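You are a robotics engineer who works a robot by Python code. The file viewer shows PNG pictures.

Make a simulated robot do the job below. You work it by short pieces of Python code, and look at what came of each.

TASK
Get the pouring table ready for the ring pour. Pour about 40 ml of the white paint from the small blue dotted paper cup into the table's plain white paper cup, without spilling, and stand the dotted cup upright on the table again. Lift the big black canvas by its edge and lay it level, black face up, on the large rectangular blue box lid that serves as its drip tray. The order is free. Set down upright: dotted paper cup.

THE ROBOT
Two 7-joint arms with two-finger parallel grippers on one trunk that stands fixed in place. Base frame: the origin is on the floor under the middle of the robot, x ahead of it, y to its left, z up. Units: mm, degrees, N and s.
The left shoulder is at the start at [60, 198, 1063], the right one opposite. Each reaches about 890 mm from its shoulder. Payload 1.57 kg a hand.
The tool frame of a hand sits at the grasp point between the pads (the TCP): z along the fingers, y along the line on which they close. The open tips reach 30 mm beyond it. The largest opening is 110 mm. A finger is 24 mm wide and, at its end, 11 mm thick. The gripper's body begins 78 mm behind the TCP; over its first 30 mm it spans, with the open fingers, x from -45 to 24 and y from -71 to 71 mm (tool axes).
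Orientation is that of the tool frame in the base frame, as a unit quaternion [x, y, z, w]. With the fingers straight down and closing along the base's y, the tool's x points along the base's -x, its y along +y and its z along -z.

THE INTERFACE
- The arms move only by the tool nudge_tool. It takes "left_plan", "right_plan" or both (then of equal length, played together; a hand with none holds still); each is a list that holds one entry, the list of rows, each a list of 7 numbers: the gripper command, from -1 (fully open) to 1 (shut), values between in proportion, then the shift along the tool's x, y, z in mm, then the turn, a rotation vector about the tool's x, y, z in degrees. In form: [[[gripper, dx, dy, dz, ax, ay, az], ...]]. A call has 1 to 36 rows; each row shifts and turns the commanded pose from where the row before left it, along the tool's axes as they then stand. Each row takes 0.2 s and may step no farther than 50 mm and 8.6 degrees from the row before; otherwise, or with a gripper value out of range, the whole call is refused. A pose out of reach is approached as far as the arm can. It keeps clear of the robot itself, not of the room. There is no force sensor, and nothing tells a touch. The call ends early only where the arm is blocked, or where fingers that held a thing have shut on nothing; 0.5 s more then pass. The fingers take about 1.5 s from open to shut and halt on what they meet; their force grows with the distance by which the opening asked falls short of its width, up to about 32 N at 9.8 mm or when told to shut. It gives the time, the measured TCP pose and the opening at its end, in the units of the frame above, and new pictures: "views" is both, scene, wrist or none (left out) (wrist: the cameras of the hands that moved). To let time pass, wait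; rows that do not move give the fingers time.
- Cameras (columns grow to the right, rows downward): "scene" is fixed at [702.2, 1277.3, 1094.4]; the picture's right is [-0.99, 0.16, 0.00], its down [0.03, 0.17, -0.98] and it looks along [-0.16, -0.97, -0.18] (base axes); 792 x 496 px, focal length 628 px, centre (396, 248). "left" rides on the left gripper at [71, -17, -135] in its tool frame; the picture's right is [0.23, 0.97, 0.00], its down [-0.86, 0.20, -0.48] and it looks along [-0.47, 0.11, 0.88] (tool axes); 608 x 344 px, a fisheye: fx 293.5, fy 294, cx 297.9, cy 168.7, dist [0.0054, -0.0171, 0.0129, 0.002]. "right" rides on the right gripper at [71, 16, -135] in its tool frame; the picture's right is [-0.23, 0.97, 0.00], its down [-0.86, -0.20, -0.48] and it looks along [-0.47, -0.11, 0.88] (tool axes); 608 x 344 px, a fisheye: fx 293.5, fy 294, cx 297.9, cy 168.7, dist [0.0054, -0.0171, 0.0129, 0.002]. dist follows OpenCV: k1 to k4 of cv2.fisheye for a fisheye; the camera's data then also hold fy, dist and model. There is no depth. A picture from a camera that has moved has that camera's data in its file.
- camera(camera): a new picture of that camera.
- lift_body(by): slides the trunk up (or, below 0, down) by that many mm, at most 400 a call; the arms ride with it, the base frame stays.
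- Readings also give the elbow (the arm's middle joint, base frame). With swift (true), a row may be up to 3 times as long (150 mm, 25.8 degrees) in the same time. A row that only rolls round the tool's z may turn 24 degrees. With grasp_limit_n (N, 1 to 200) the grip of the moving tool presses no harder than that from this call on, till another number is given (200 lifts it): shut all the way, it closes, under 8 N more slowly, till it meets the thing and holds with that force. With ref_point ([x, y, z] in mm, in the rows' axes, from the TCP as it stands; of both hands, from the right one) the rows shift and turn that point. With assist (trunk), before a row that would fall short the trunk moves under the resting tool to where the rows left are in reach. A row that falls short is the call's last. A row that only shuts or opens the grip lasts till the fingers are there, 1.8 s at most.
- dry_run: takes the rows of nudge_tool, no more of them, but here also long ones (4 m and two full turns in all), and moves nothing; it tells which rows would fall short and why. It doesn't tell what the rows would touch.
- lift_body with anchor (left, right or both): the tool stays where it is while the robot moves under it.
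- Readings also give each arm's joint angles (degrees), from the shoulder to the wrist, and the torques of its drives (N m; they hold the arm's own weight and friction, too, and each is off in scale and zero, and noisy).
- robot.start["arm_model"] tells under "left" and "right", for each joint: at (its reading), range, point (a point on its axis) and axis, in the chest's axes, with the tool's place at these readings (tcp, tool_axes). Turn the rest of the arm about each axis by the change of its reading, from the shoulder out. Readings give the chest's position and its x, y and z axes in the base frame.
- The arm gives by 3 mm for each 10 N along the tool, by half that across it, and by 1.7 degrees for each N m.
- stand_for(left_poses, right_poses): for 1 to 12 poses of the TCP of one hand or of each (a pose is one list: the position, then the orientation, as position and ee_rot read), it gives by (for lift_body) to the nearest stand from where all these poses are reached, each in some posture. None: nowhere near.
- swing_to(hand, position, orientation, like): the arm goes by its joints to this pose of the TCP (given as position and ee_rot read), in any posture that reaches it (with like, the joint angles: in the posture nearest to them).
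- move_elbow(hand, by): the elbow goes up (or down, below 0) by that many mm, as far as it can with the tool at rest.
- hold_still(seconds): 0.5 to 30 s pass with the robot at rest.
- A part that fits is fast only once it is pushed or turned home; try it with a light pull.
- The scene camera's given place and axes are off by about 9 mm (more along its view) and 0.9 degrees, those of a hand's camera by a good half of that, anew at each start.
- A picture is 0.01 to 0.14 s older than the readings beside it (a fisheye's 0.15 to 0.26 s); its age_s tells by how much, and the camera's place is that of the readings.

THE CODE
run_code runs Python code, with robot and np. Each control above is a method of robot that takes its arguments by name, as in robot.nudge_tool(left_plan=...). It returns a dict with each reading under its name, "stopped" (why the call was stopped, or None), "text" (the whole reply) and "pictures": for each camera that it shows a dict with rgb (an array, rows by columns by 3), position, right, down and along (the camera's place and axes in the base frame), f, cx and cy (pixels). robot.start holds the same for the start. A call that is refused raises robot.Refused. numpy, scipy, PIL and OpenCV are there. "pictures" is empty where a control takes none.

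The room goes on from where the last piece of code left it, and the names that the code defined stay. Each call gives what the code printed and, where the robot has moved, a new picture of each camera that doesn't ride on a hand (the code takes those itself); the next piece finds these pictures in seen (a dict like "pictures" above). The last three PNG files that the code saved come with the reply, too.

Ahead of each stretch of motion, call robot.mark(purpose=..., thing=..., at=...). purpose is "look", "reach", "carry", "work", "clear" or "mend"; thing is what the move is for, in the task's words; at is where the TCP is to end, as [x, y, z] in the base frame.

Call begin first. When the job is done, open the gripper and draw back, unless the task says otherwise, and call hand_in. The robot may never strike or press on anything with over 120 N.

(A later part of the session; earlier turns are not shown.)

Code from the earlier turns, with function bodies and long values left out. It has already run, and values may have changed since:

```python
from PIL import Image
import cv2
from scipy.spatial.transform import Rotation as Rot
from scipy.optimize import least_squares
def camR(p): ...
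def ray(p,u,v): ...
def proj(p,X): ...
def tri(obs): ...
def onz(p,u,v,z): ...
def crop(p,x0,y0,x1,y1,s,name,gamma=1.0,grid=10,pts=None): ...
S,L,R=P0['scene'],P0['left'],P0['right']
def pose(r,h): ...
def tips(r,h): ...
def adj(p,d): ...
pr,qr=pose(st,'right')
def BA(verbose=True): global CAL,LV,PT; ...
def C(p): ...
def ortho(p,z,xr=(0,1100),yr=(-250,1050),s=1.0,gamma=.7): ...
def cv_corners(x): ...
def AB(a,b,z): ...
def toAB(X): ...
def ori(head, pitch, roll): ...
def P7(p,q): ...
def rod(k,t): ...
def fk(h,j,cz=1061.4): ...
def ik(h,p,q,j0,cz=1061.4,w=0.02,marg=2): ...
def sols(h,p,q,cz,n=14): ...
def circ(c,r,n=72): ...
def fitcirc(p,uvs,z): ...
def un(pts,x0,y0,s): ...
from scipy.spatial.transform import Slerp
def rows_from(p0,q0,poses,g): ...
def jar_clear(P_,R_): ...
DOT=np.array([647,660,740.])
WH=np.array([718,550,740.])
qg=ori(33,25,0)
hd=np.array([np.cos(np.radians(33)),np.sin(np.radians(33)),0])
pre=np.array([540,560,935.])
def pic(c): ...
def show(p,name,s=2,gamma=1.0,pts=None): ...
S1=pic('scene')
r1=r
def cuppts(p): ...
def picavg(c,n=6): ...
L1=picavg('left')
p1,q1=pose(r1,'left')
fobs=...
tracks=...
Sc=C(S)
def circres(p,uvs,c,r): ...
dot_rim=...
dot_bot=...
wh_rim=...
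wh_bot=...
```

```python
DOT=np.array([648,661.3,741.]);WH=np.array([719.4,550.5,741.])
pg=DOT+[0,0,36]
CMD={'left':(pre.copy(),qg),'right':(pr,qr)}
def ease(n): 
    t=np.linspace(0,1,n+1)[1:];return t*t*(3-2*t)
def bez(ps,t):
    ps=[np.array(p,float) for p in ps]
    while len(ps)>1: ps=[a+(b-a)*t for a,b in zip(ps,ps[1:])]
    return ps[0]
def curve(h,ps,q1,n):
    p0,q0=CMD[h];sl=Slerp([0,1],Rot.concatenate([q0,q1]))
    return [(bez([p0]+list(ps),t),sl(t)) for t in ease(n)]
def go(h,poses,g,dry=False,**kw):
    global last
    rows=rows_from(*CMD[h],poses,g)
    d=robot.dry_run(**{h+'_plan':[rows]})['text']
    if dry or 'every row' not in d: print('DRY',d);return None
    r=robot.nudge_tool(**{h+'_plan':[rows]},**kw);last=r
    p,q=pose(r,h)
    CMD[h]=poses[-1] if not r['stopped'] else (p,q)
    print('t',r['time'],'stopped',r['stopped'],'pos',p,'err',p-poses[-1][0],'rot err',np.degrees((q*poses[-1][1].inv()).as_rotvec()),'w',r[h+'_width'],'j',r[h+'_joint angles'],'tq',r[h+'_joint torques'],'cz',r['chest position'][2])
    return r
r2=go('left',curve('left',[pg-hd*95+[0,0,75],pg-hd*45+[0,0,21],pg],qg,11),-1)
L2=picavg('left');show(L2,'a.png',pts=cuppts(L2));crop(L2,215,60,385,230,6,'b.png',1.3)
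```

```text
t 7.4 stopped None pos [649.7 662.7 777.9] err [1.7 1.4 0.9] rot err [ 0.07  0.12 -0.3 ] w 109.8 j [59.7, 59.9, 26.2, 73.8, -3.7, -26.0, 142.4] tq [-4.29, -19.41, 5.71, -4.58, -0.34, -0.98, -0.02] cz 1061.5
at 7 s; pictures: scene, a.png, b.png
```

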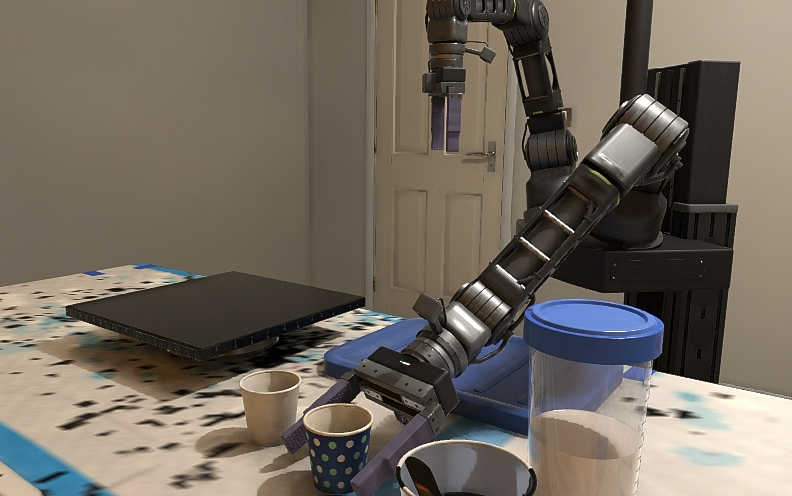

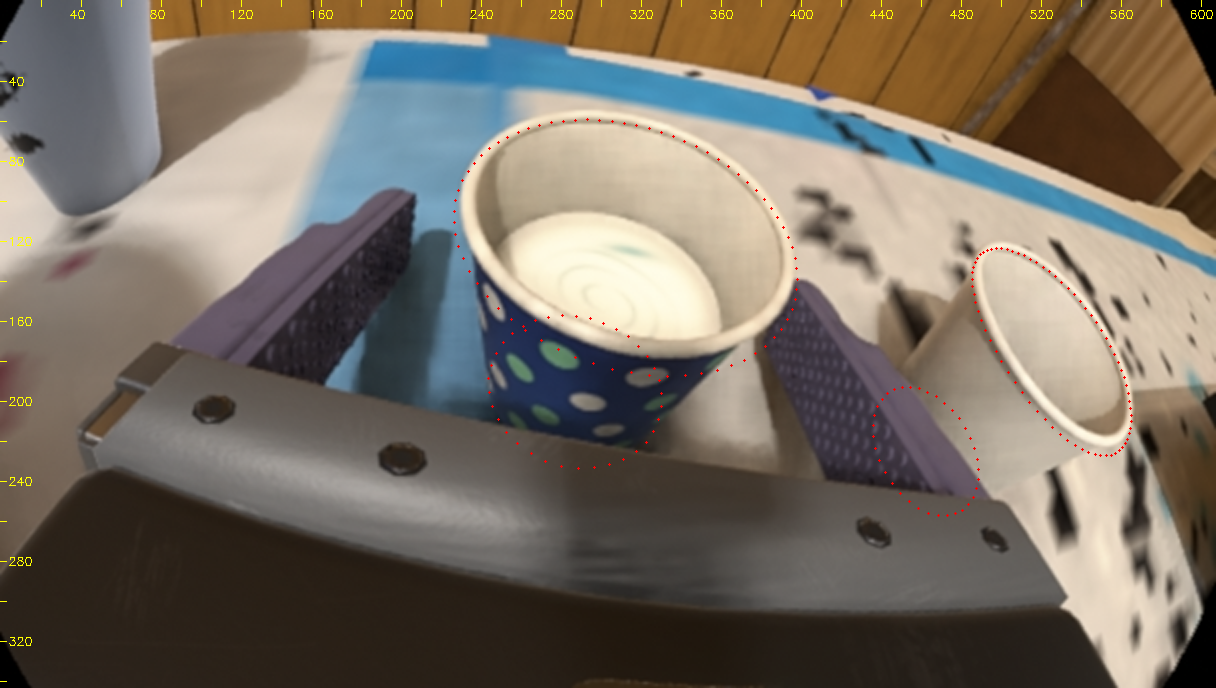

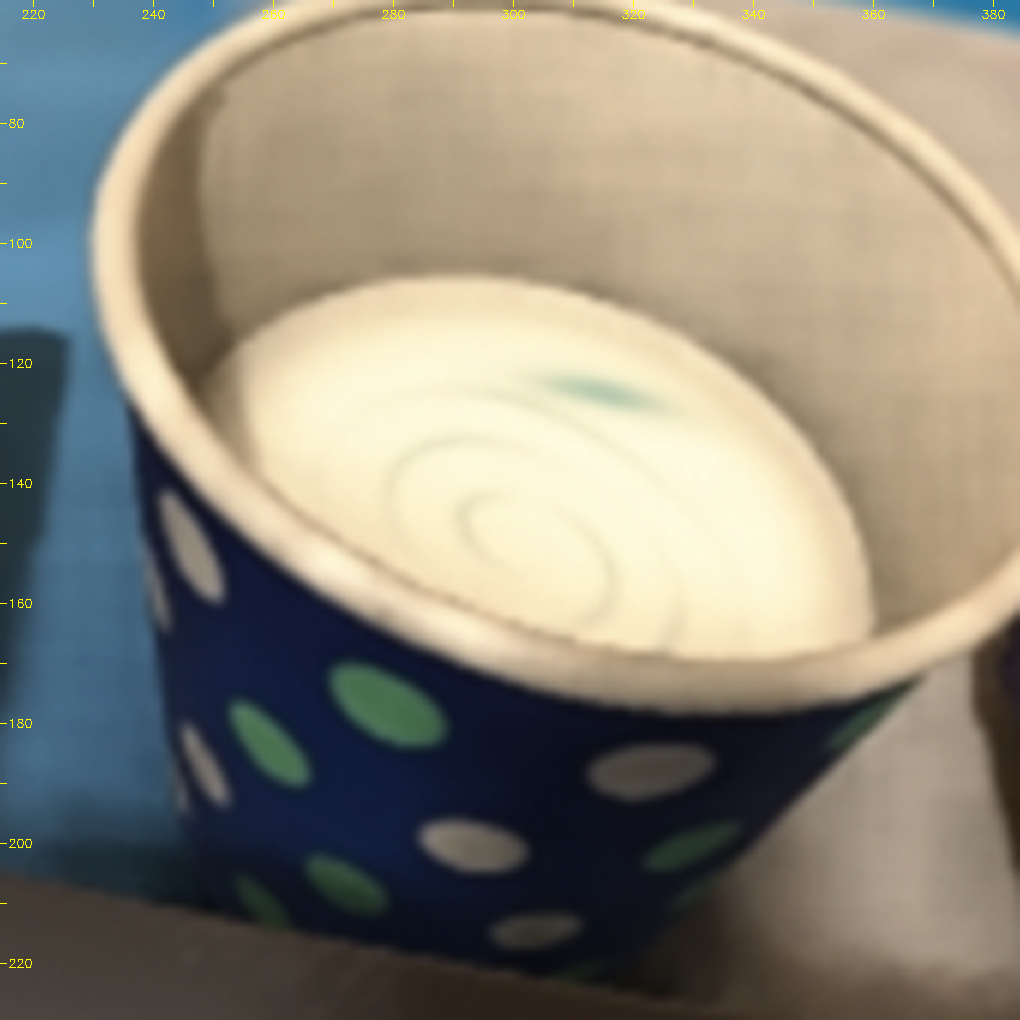

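```python
crop(L2,220,45,410,190,6,'a.png',1.5)
crop(L2,470,110,580,235,7,'b.png',1.5)
S2=pic('scene');crop(S2,260,370,470,496,6,'c.png',.8,pts=proj(C(S2),tips(r2,'left')))
```

```text
at 7 s; pictures: a.png, b.png, c.png
```

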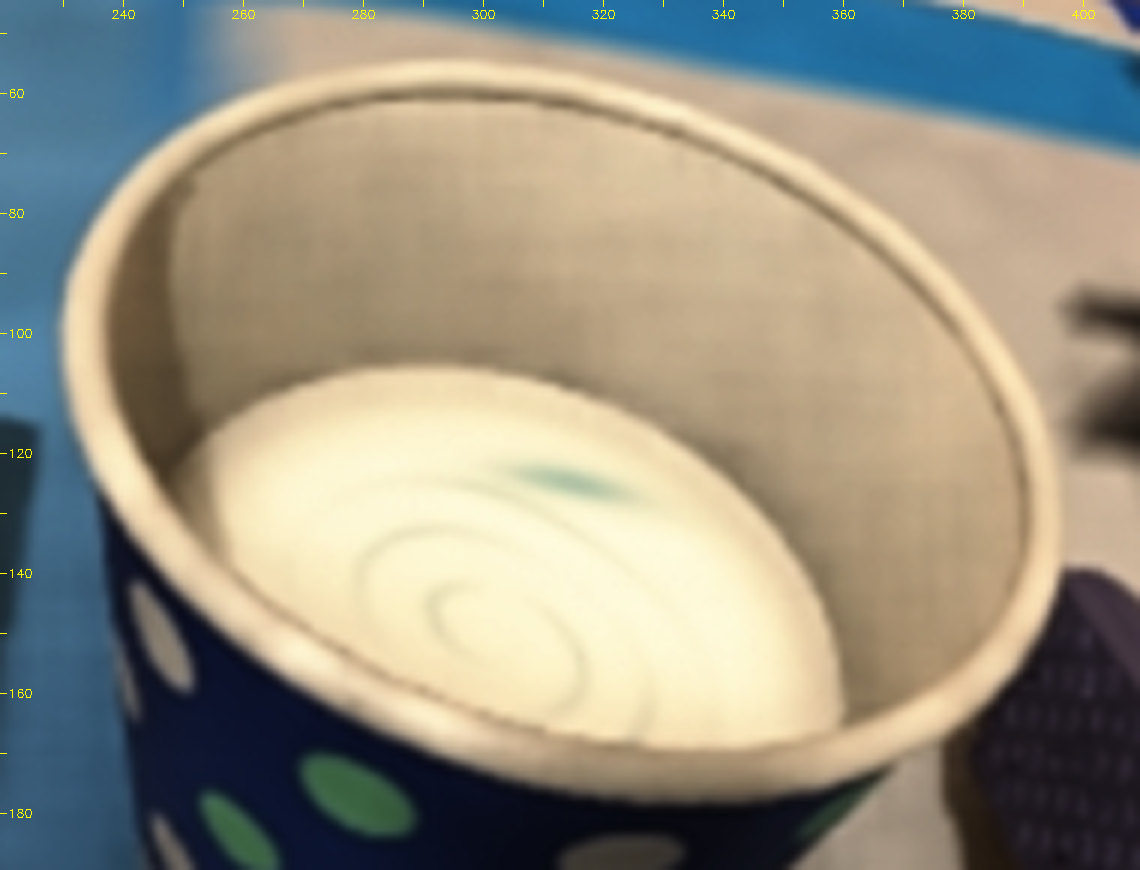

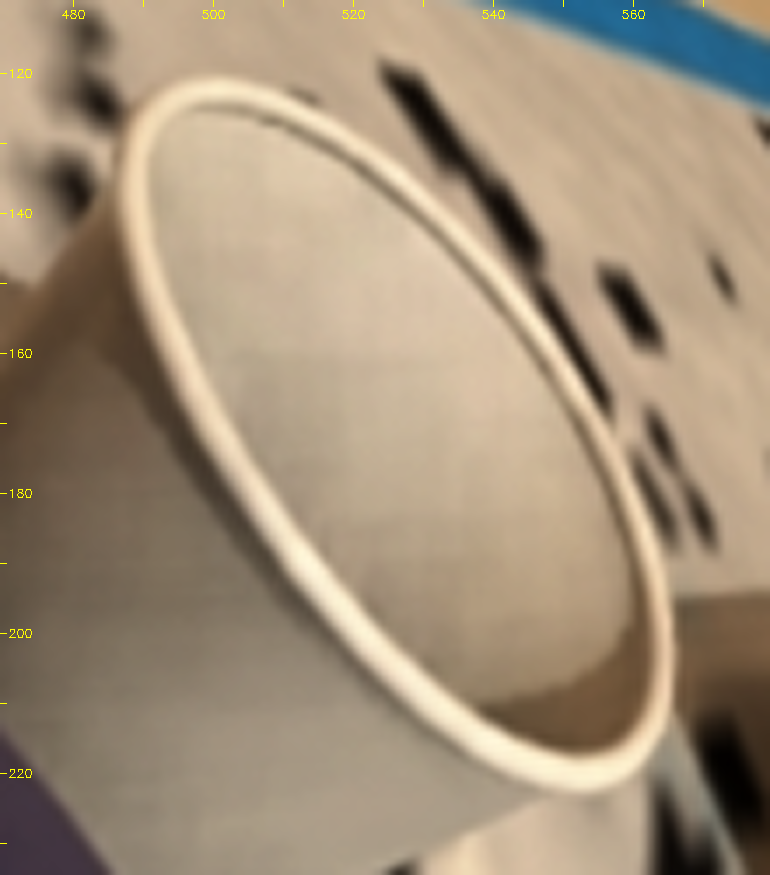

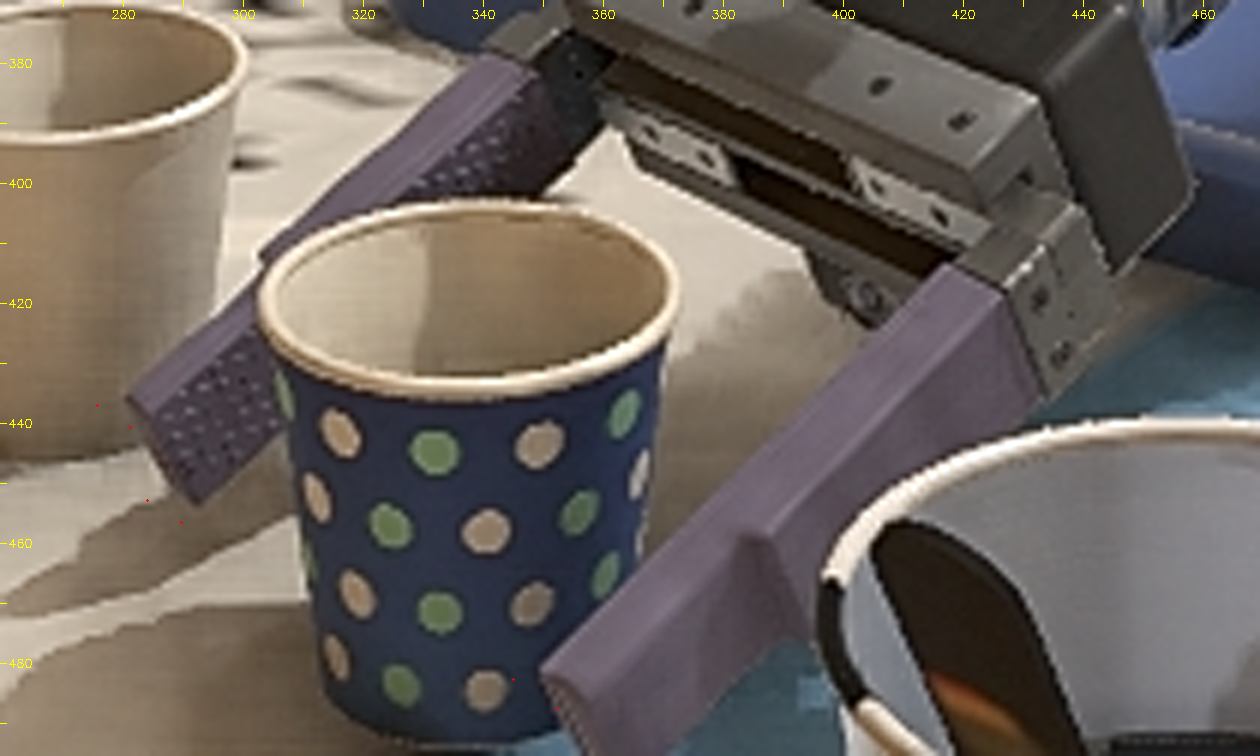

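```python
def torres(p,uvs,c,Rr,sign,tube,Rm=None):
    pc=C(p);ring=circ([0,0,0],Rr,720)
    if Rm is not None: ring=ring@Rm.T
    ring=ring+c;out=[]
    for uv in uvs:
        o,d=ray(pc,*uv);v=ring-o;v=v-np.outer(v@d,d);i=np.argmin((v**2).sum(1));t=v[(i+1)%720]-v[i-1];n=np.cross(t,d);n/=np.linalg.norm(n)
        cc=(c-o)/((c-o)@d)-d;vi=(ring[i]-o)/((ring[i]-o)@d)-d
        if n@(vi-cc)<0:n=-n
        out.append(-v[i]@n-sign*tube)
    return np.array(out)
d_out=un([(61,330),(75,258),(140,160),(250,92),(450,59),(640,88),(850,190),(1010,350),(1062,520),(1035,640),(900,765),(700,802),(500,776),(330,705),(180,598),(95,475)],220,45,6)
d_in=un([(106,330),(125,235),(200,152),(450,91),(650,122),(830,212),(980,365),(1026,520),(985,645),(850,725),(700,748),(520,725),(350,660),(200,540),(135,440)],220,45,6)
liq=un([(178,468),(230,418),(300,382),(420,363),(520,372),(620,408),(700,462),(780,545),(825,630),(843,705)],220,45,6)
s=least_squares(lambda x:np.concatenate([torres(L2,d_out,x[:3],37.1-x[3],1,x[3]),torres(L2,d_in,x[:3],37.1-x[3],-1,x[3])]),[648,661,810,1.5],diff_step=1e-5);print(s.x,np.abs(s.fun).max());rimc=s.x[:3];tube=s.x[3]
p2,q2=pose(r2,'left');lat=np.array([-hd[1],hd[0],0])
print('rim rel tcp fwd,left,up',(rimc-p2)@hd,(rimc-p2)@lat,(rimc-p2)[2])
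s=least_squares(lambda x:torres(L2,liq,np.array([rimc[0],rimc[1],x[0]]),x[1],0,0),[780,30],diff_step=1e-5);print('liq',s.x,rimc[2]-s.x[0],np.abs(s.fun).max())
w_mid=un([(135,190),(220,90),(400,185),(560,365),(660,640),(580,773),(420,690),(290,550),(180,360)],470,110,7)
s=least_squares(lambda x:torres(L2,w_mid,x[:3],36.6-tube,0,0),[719,550,810],diff_step=1e-5);print('white',s.x,np.abs(s.fun).max())
liq1=un([(215,410),(280,358),(400,332),(500,345),(600,400),(660,470)],220,85,10)
s=least_squares(lambda x:torres(L1,dot_rim[1][1],x[:3],37.1-tube,1,tube),[648,661,810],diff_step=1e-5);c1=s.x;print(c1)
s=least_squares(lambda x:torres(L1,liq1,np.array([c1[0],c1[1],x[0]]),x[1],0,0),[780,30],diff_step=1e-5);print('liq1',s.x,c1[2]-s.x[0])
```

```text
[650.98 663.23 809.44   1.44] 0.4872210499052496
rim rel tcp fwd,left,up 1.3578073471903767 -0.2521751765121789 31.537970620561737
liq [779.71  30.63] 29.728451252982836 0.543347694767959
white [722.7  550.61 809.93] 0.30000891142689584
[648.26 661.76 809.77]
liq1 [781.29  30.41] 28.478906287830114
at 7 s; pictures: none, as the robot has not moved
```

```python
def retained(th,floor=3,head=0,rt=34.4,H=69.9,sl=.122):
    # cone, depth d from rim top; plane through lip raised by head
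    d=np.linspace(0,H-floor,600);r=rt-sl*d;t=np.radians(th)
    x=rt-(d*np.cos(t)+head)/np.sin(t);u=np.clip(x/r,-1,1)
    return np.trapezoid(r*r*(np.arccos(u)-u*np.sqrt(1-u*u)),d)/1000
def vol(depth,floor=3,rt=34.4,H=69.9,sl=.122):
    d=np.linspace(depth,H-floor,300);return np.trapezoid(np.pi*(rt-sl*d)**2,d)/1000
for fl in(1,3,5):
    V0=vol(31,fl);print(fl,round(V0,1),[(t,round(float(V0-retained(t,fl)),1)) for t in (40,44,48,52,56,58,60,62,64,68)])
r3=go('left',[CMD['left']],1,grasp_limit_n=6)
L3=picavg('left');show(L3,'a.png')
```

```text
1 95.6 [(40, -10.4), (44, 1.4), (48, 14.3), (52, 28.0), (56, 41.3), (58, 47.5), (60, 53.4), (62, 59.0), (64, 64.2), (68, 73.8)]
3 91.3 [(40, -10.4), (44, 1.4), (48, 14.3), (52, 27.7), (56, 40.3), (58, 46.2), (60, 51.7), (62, 57.0), (64, 61.9), (68, 70.9)]
5 87.0 [(40, -10.4), (44, 1.4), (48, 14.2), (52, 27.1), (56, 39.1), (58, 44.7), (60, 49.9), (62, 54.9), (64, 59.5), (68, 67.9)]
t 11.2 stopped None pos [649.7 662.2 778.1] err [1.7 0.9 1.1] rot err [-0.04 -0.04  0.18] w 61.0 j [59.5, 59.8, 26.1, 74.0, -2.6, -26.4, 142.0] tq [-4.1, -19.56, 5.81, -4.76, -0.42, -0.86, -0.01] cz 1061.5
at 11 s; pictures: scene, a.png
```

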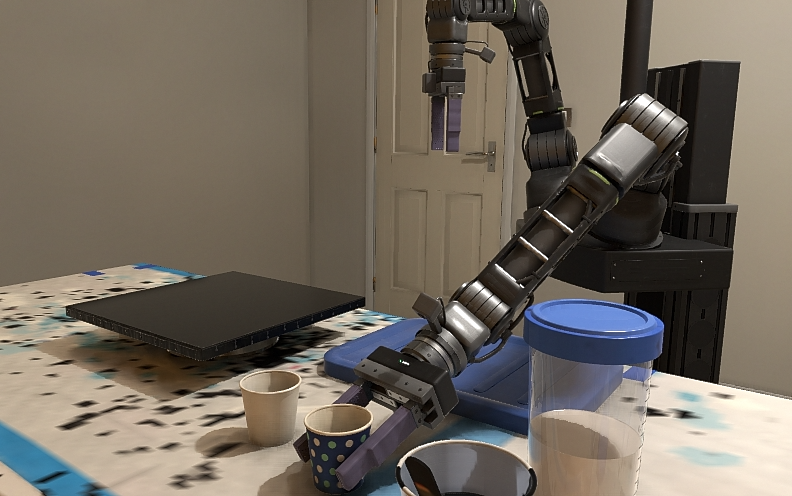

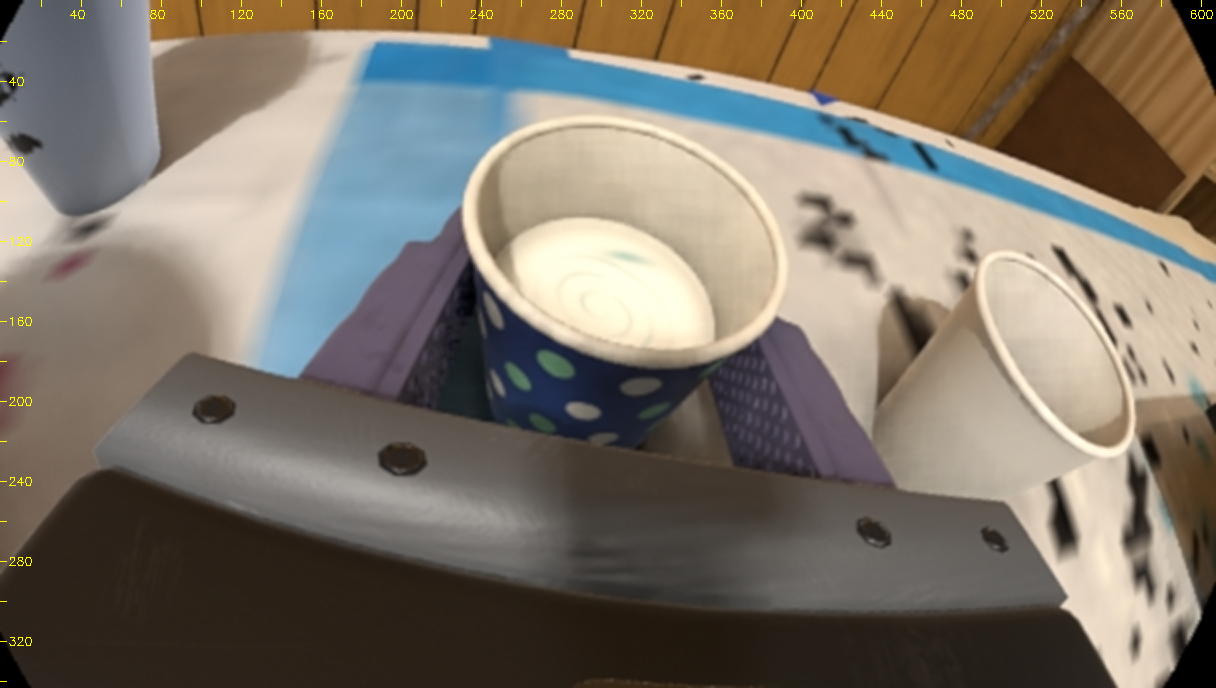

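```python
rim_rel=-1*hd+np.array([0,0,32.])
lip_rel=rim_rel-35.7*lat+[0,0,1.4]
fing=np.array([[x,s*(30.5+t*(11 if z>-5 else 17)),z] for x in np.linspace(-12,15,8) for s in(-1,1) for t in(0,.5,1) for z in np.linspace(-78,30,28)]+[[x,y,z] for x in(-24,24) for y in(-61,61) for z in(-78,-100,-125)])
held=np.concatenate([qg.apply(fing)]+[circ(rim_rel-[0,0,d],35.2-.125*d,36) for d in np.linspace(0,68.5,12)])
wring=circ(WH+[0,0,69.5],35.2,90)
def pour_pose(th,h,off=6):
    Rr=Rot.from_rotvec(hd*np.radians(th));lip=WH+lat*off+[0,0,71+h];return lip-Rr.apply(lip_rel),Rr*qg
def clr(p,q):
    X=p+(q*qg.inv()).apply(held);return np.sqrt(((X[:,None]-wring[None])**2).sum(2)).min()-1.5
for th in (30,38,44,50,56,62,68): print(th,[(h,round(clr(*pour_pose(th,h)),1)) for h in (30,35,40,45,50,55,60)])
```

```text
30 [(30, np.float64(-0.2)), (35, np.float64(-0.1)), (40, np.float64(-0.0)), (45, np.float64(-0.3)), (50, np.float64(-0.5)), (55, np.float64(3.4)), (60, np.float64(8.1))]
38 [(30, np.float64(-0.3)), (35, np.float64(-0.6)), (40, np.float64(-0.3)), (45, np.float64(0.7)), (50, np.float64(4.9)), (55, np.float64(9.3)), (60, np.float64(13.8))]
44 [(30, np.float64(-0.5)), (35, np.float64(-0.0)), (40, np.float64(1.2)), (45, np.float64(5.4)), (50, np.float64(9.7)), (55, np.float64(14.1)), (60, np.float64(18.6))]
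50 [(30, np.float64(-0.6)), (35, np.float64(1.9)), (40, np.float64(5.1)), (45, np.float64(9.7)), (50, np.float64(14.5)), (55, np.float64(19.1)), (60, np.float64(23.6))]
56 [(30, np.float64(-0.9)), (35, np.float64(2.0)), (40, np.float64(6.9)), (45, np.float64(11.9)), (50, np.float64(16.9)), (55, np.float64(21.9)), (60, np.float64(26.9))]
62 [(30, np.float64(1.6)), (35, np.float64(5.8)), (40, np.float64(10.5)), (45, np.float64(15.3)), (50, np.float64(20.3)), (55, np.float64(25.2)), (60, np.float64(30.2))]
68 [(30, np.float64(5.3)), (35, np.float64(10.1)), (40, np.float64(14.7)), (45, np.float64(19.4)), (50, np.float64(24.2)), (55, np.float64(29.1)), (60, np.float64(34.0))]
at 11 s; pictures: none, as the robot has not moved
```

```python
def hof(th): return float(np.interp(th,[30,36,44,50,56,62,68],[62,56,49,44,41,38,35]))
pe,qe=pour_pose(36,hof(36))
poses=[]
for t in ease(15):
    u=np.clip((t-.3)/.7,0,1)**1.4
    poses.append((bez([pg,pg+[0,0,75],(pg+pe)/2*[1,1,0]+[0,0,pe[2]+8],pe],t),Rot.from_rotvec(hd*np.radians(36*u))*qg))
cl=[round(clr(*x)) for x in poses];print(cl)
if min(cl)>=8:
    robot.mark(purpose='carry',thing='small blue dotted paper cup',at=pe.tolist())
    r4=go('left',poses,1)
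    L4=picavg('left');S4=picavg('scene',3);show(L4,'a.png');crop(S4,210,270,430,460,5,'b.png')
```

```text
[49, 48, 46, 45, 42, 39, 38, 35, 30, 25, 20, 16, 12, 10, 9]
t 14.7 stopped None pos [691.7 596.8 861.8] err [ 1.15  0.04 -0.16] rot err [-0.   -0.13 -0.01] w 58.1 j [28.7, 51.7, 1.3, 79.5, 35.6, -42.6, 101.2] tq [-5.33, -19.19, 3.2, -7.08, -0.68, -1.01, -0.02] cz 1061.6
at 18 s; pictures: scene, a.png, b.png
```

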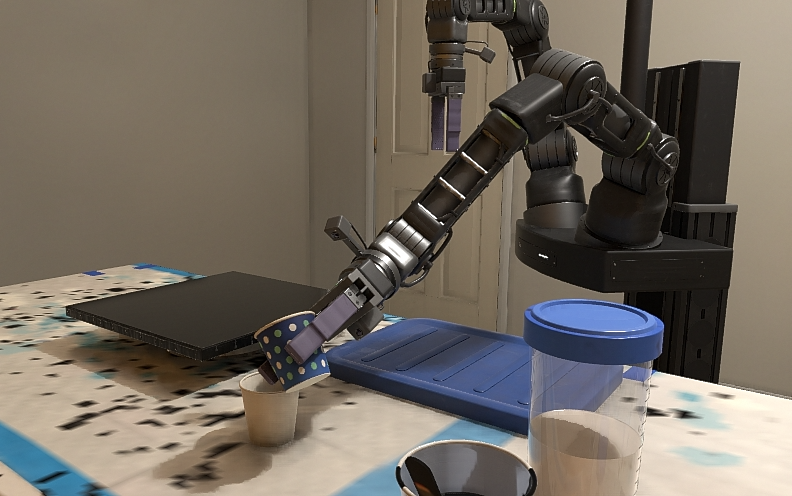

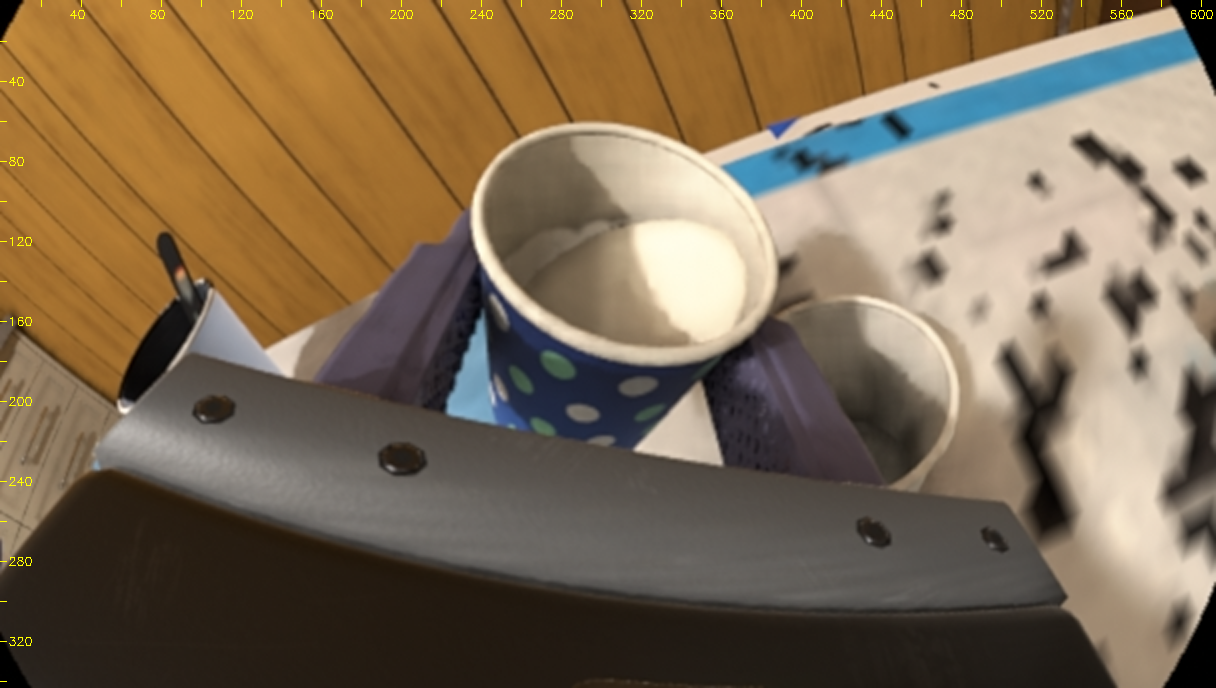

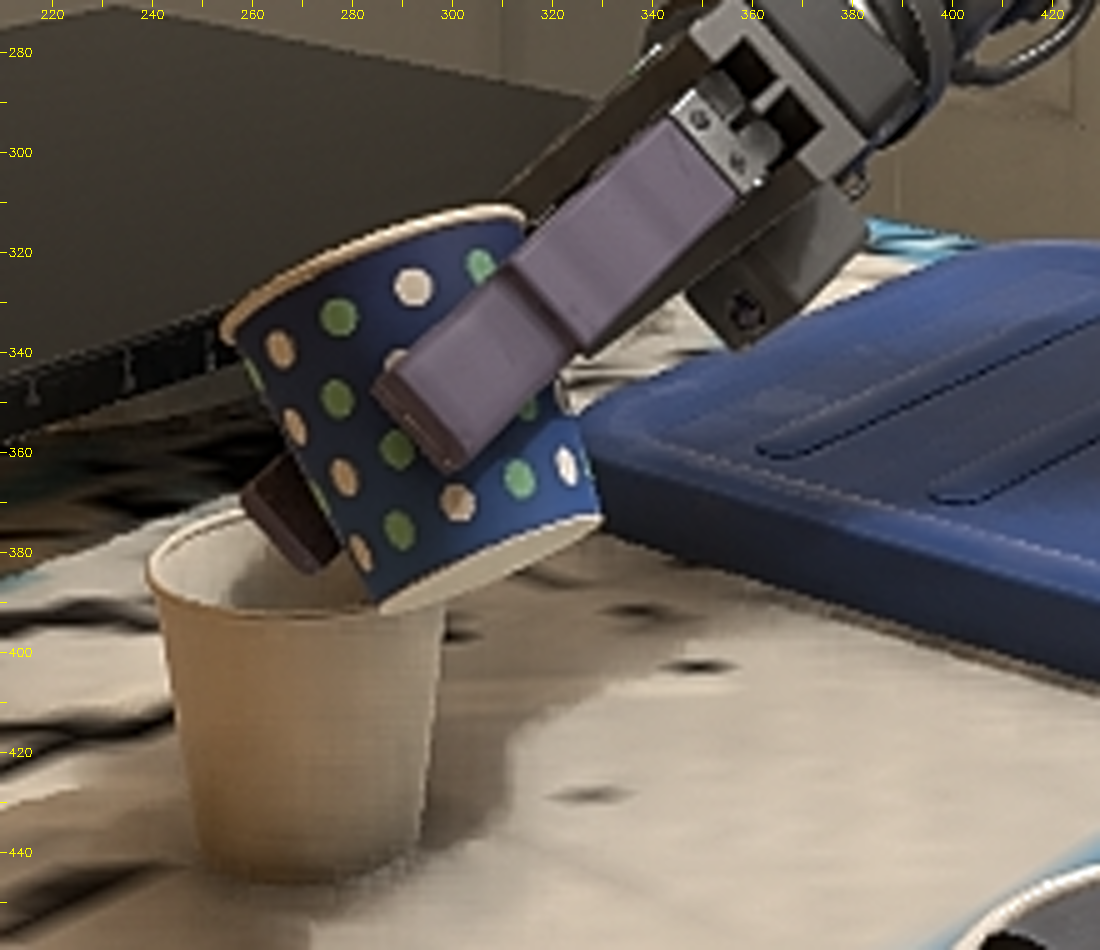

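```python
crop(L3,220,45,410,230,6,'a.png',1.3);crop(L4,220,45,410,230,6,'b.png',1.3)
p4,q4=pose(r4,'left');Rr=q4*qg.inv()
X=p4+Rr.apply(np.concatenate([circ(rim_rel,37.1),circ(rim_rel-[0,0,68.5],26.6)]))
crop(S4,230,290,350,410,9,'c.png',.8,pts=proj(C(S4),X))
print(robot.camera(camera='scene')['text'])
```

```text
taken
at 19 s; pictures: a.png, b.png, c.png
```

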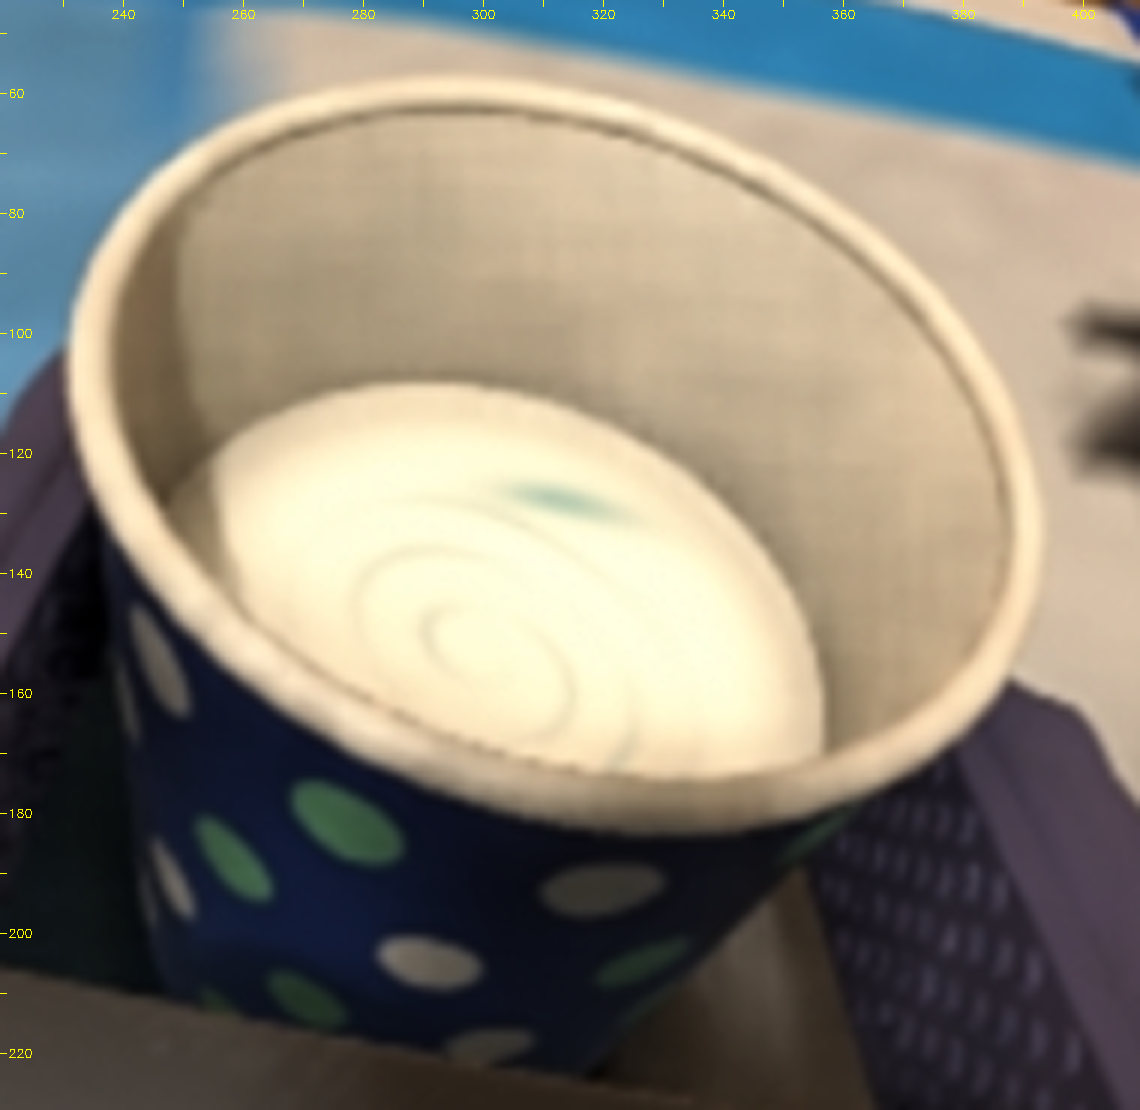

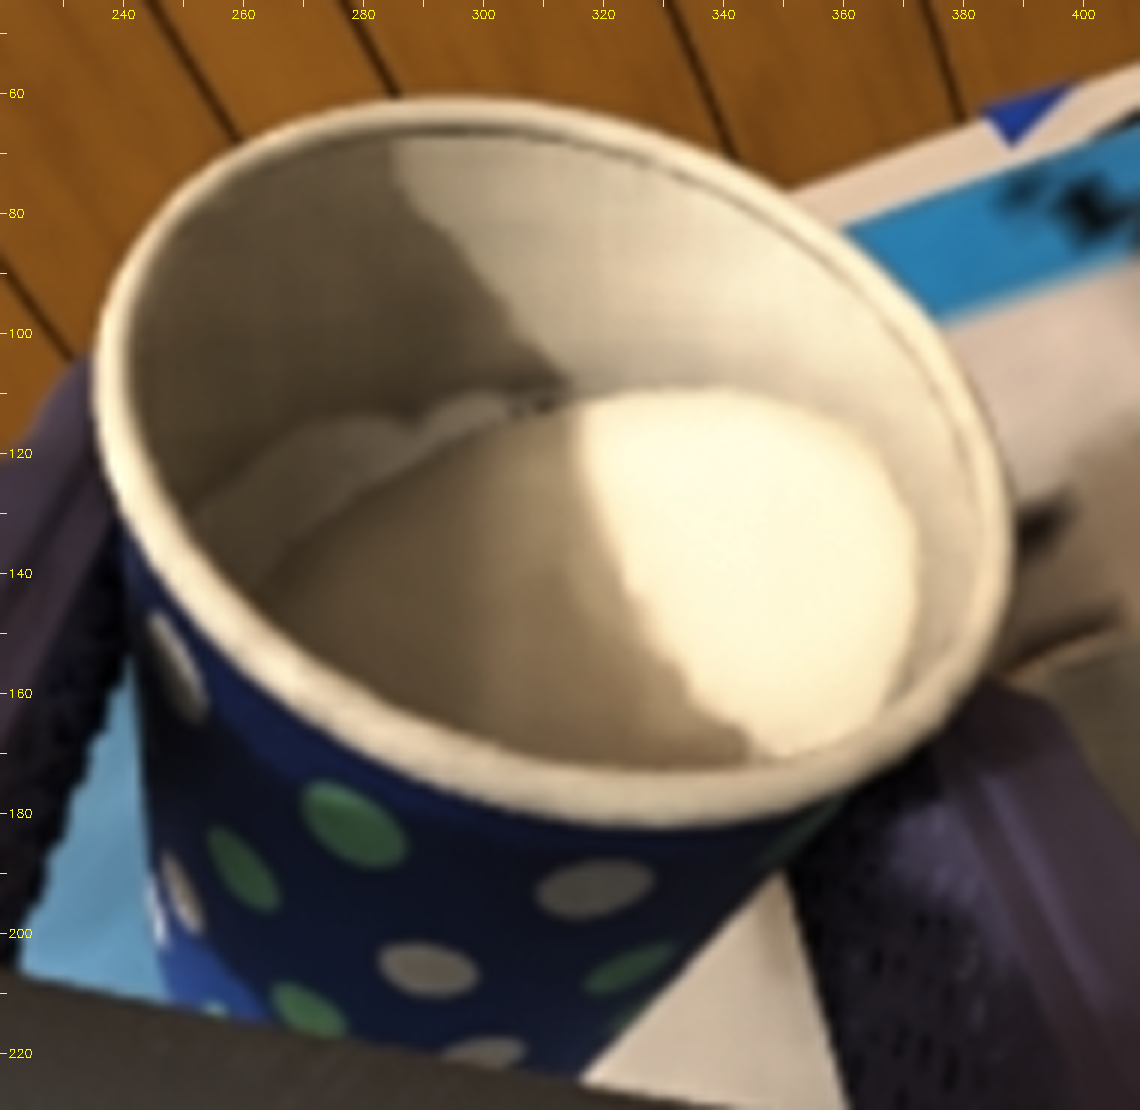

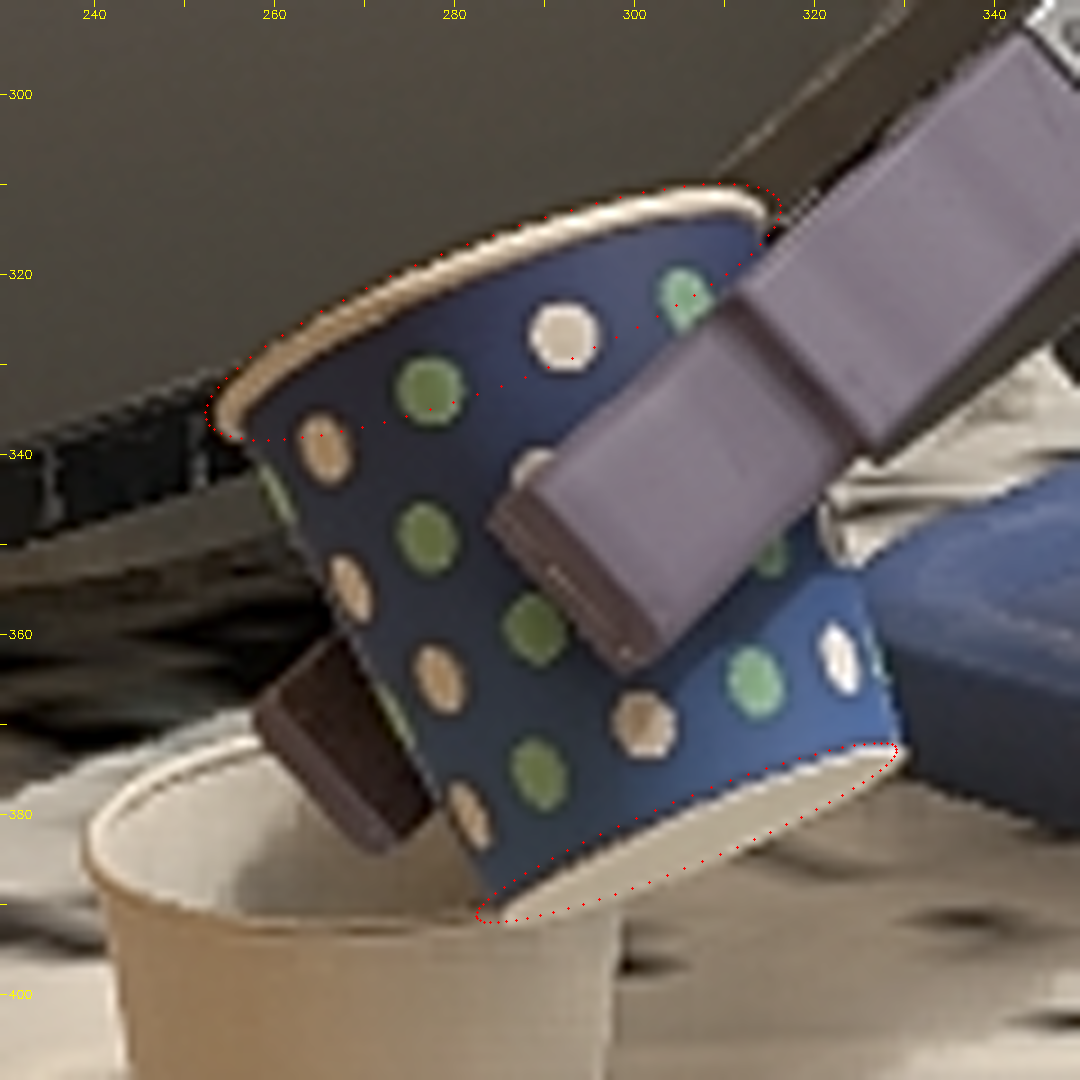

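```python
def cupframe(r):
    p,q=pose(r,'left');Rr=q*qg.inv();return p+Rr.apply(rim_rel),Rr.as_matrix()@np.stack([-lat,hd,[0,0,1]],1)  # x to lip, y fwd, z up
def onplane(p,uv,c,Rm,z=0):
    o,d=ray(C(p),*uv);o=Rm.T@(o-c);d=Rm.T@d;return o+d*(z-o[2])/d[2]
c4,R4=cupframe(r4);c3,R3=cupframe(r3);c2,R2=cupframe(r2)
m4=un([(110,380),(160,230),(300,135),(470,112),(700,165),(900,310),(995,540),(940,700),(800,780),(650,798),(450,755),(280,665),(160,530)],220,45,6)
m3=un([(90,360),(150,200),(300,115),(460,92),(700,145),(920,300),(1025,530),(970,690),(820,785),(680,805),(450,762),(270,665),(140,520)],220,45,6)
m2=un([(84,330),(150,185),(450,75),(650,106),(840,201),(995,357),(1044,520),(1010,642),(875,745),(700,775),(510,750),(340,682),(190,570)],220,45,6)
for pp,m,c,Rm in((L2,m2,c2,R2),(L3,m3,c3,R3),(L4,m4,c4,R4)):
    X=np.array([onplane(pp,uv,c,Rm) for uv in m]);s=least_squares(lambda x:np.hypot((X[:,0]-x[0])/x[2],(X[:,1]-x[1])/x[3])-1,[0,0,35,35]);print(s.x)
lq4=un([(280,550),(380,480),(480,428),(600,395),(720,388),(820,415),(890,480),(918,570),(905,660),(860,730)],220,45,6)
def onwall(p,uv,c,Rm,rt=34.2,sl=.122):
    o,d=ray(C(p),*uv);o=Rm.T@(o-c);d=Rm.T@d
    a=d[0]**2+d[1]**2-(sl*d[2])**2;b=2*(o[0]*d[0]+o[1]*d[1]-(rt+sl*o[2])*sl*d[2]);cc=o[0]**2+o[1]**2-(rt+sl*o[2])**2
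    t=(-b+np.sqrt(max(b*b-4*a*cc,0)))/(2*a);return o+t*d
lipw=c4+R4@[34.4,0,1.4];print('lip',lipw,'rel white fwd,left',(lipw-WH)@hd,(lipw-WH)@lat)
for rt,sl in((34.2,.122),(32.4,.095)): print([round(float((c4+R4@onwall(L4,uv,c4,R4,rt,sl))[2]-lipw[2]),1) for uv in lq4])
from scipy.optimize import brentq
print('model head',brentq(lambda h:retained(36,3,h)-vol(31),-20,5))
crop(L4,340,120,500,260,7,'a.png',.9,pts=proj(C(L4),np.concatenate([circ(WH+[0,0,69.4],35.2),circ(WH+[0,0,2],26.2),[lipw-[0,0,k] for k in range(0,125,5)]])))
```

```text
[ 0.19  1.72 35.29 35.48]
[-0.13 -0.44 33.85 34.97]
[-0.61  1.09 32.39 34.04]
lip [716.69 556.45 868.66] rel white fwd,left 0.9635732065306961 6.463389626050007
[-6.4, -6.1, -5.3, -5.3, -5.4, -6.4, -8.4, -11.1, -14.4, -20.0]
[-5.8, -5.4, -4.6, -4.4, -4.4, -5.1, -6.8, -9.1, -11.8, -17.3]
model head -5.658881715428505
at 19 s; pictures: a.png
```

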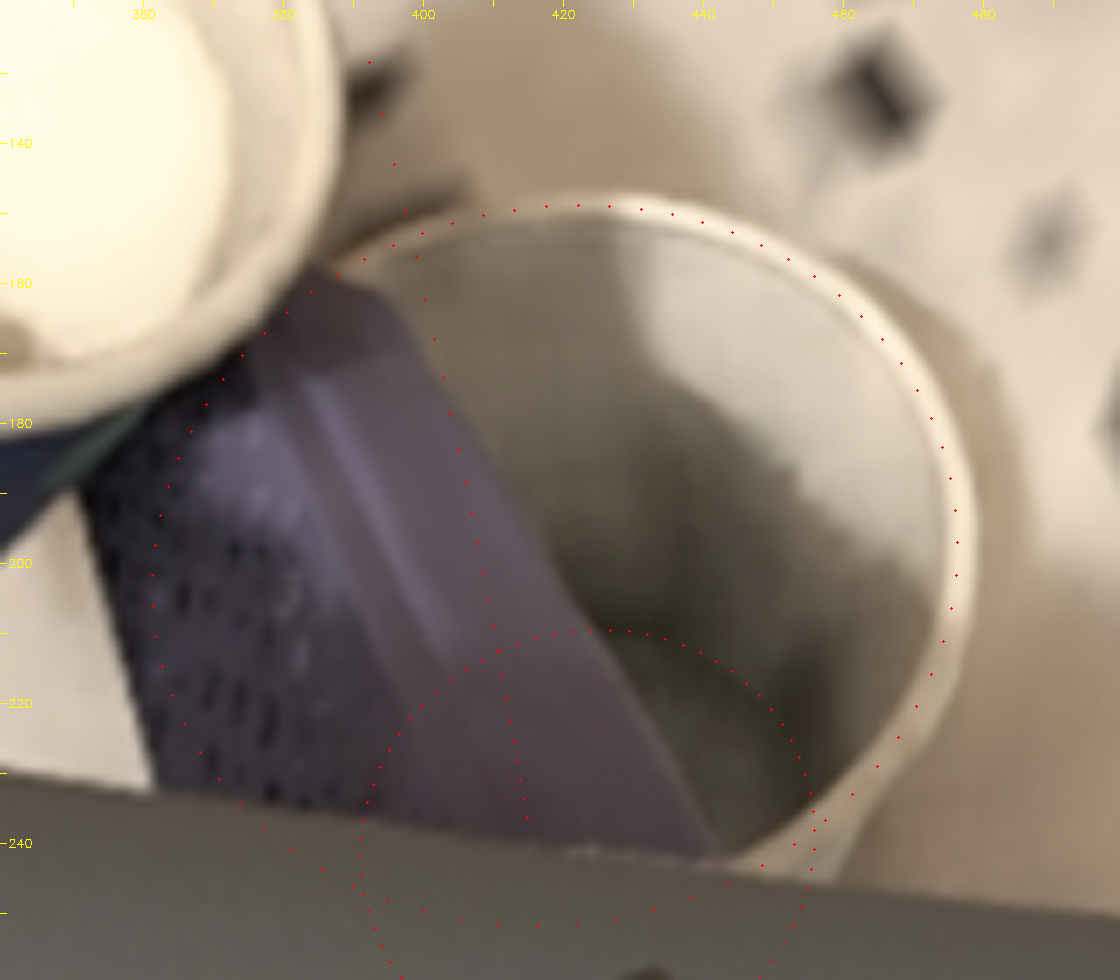

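```python
ths=36+17*np.sin(np.linspace(0,np.pi/2,15)[1:])
poses=[pour_pose(t,hof(t)+1,np.interp(t,[36,44],[6,4])) for t in ths]
print([round(clr(*x)) for x in poses])
robot.mark(purpose='work',thing='pour white paint into the plain white paper cup',at=poses[-1][0].tolist())
r5=go('left',poses,1)
A=[pic('left') for i in range(6)];S5=pic('scene')
Image.fromarray(cv2.resize(np.concatenate([np.concatenate([a['rgb'][50:270,230:540] for a in A[k:k+3]],1) for k in(0,3)],0),None,fx=2,fy=2,interpolation=cv2.INTER_CUBIC)).save('a.png')
crop(S5,210,280,380,460,5,'b.png')
```

```text
[9, 9, 9, 9, 9, 9, 9, 9, 9, 10, 10, 10, 10, 10]
t 22.0 stopped None pos [691.1 595.  865.1] err [-0.73  0.21  1.19] rot err [-0.12 -0.13 -0.21] w 58.1 j [22.7, 55.6, -5.4, 77.2, 39.5, -49.3, 88.6] tq [-5.59, -19.74, 2.18, -6.68, -0.68, -1.06, -0.02] cz 1061.8
at 25 s; pictures: scene, a.png, b.png
```

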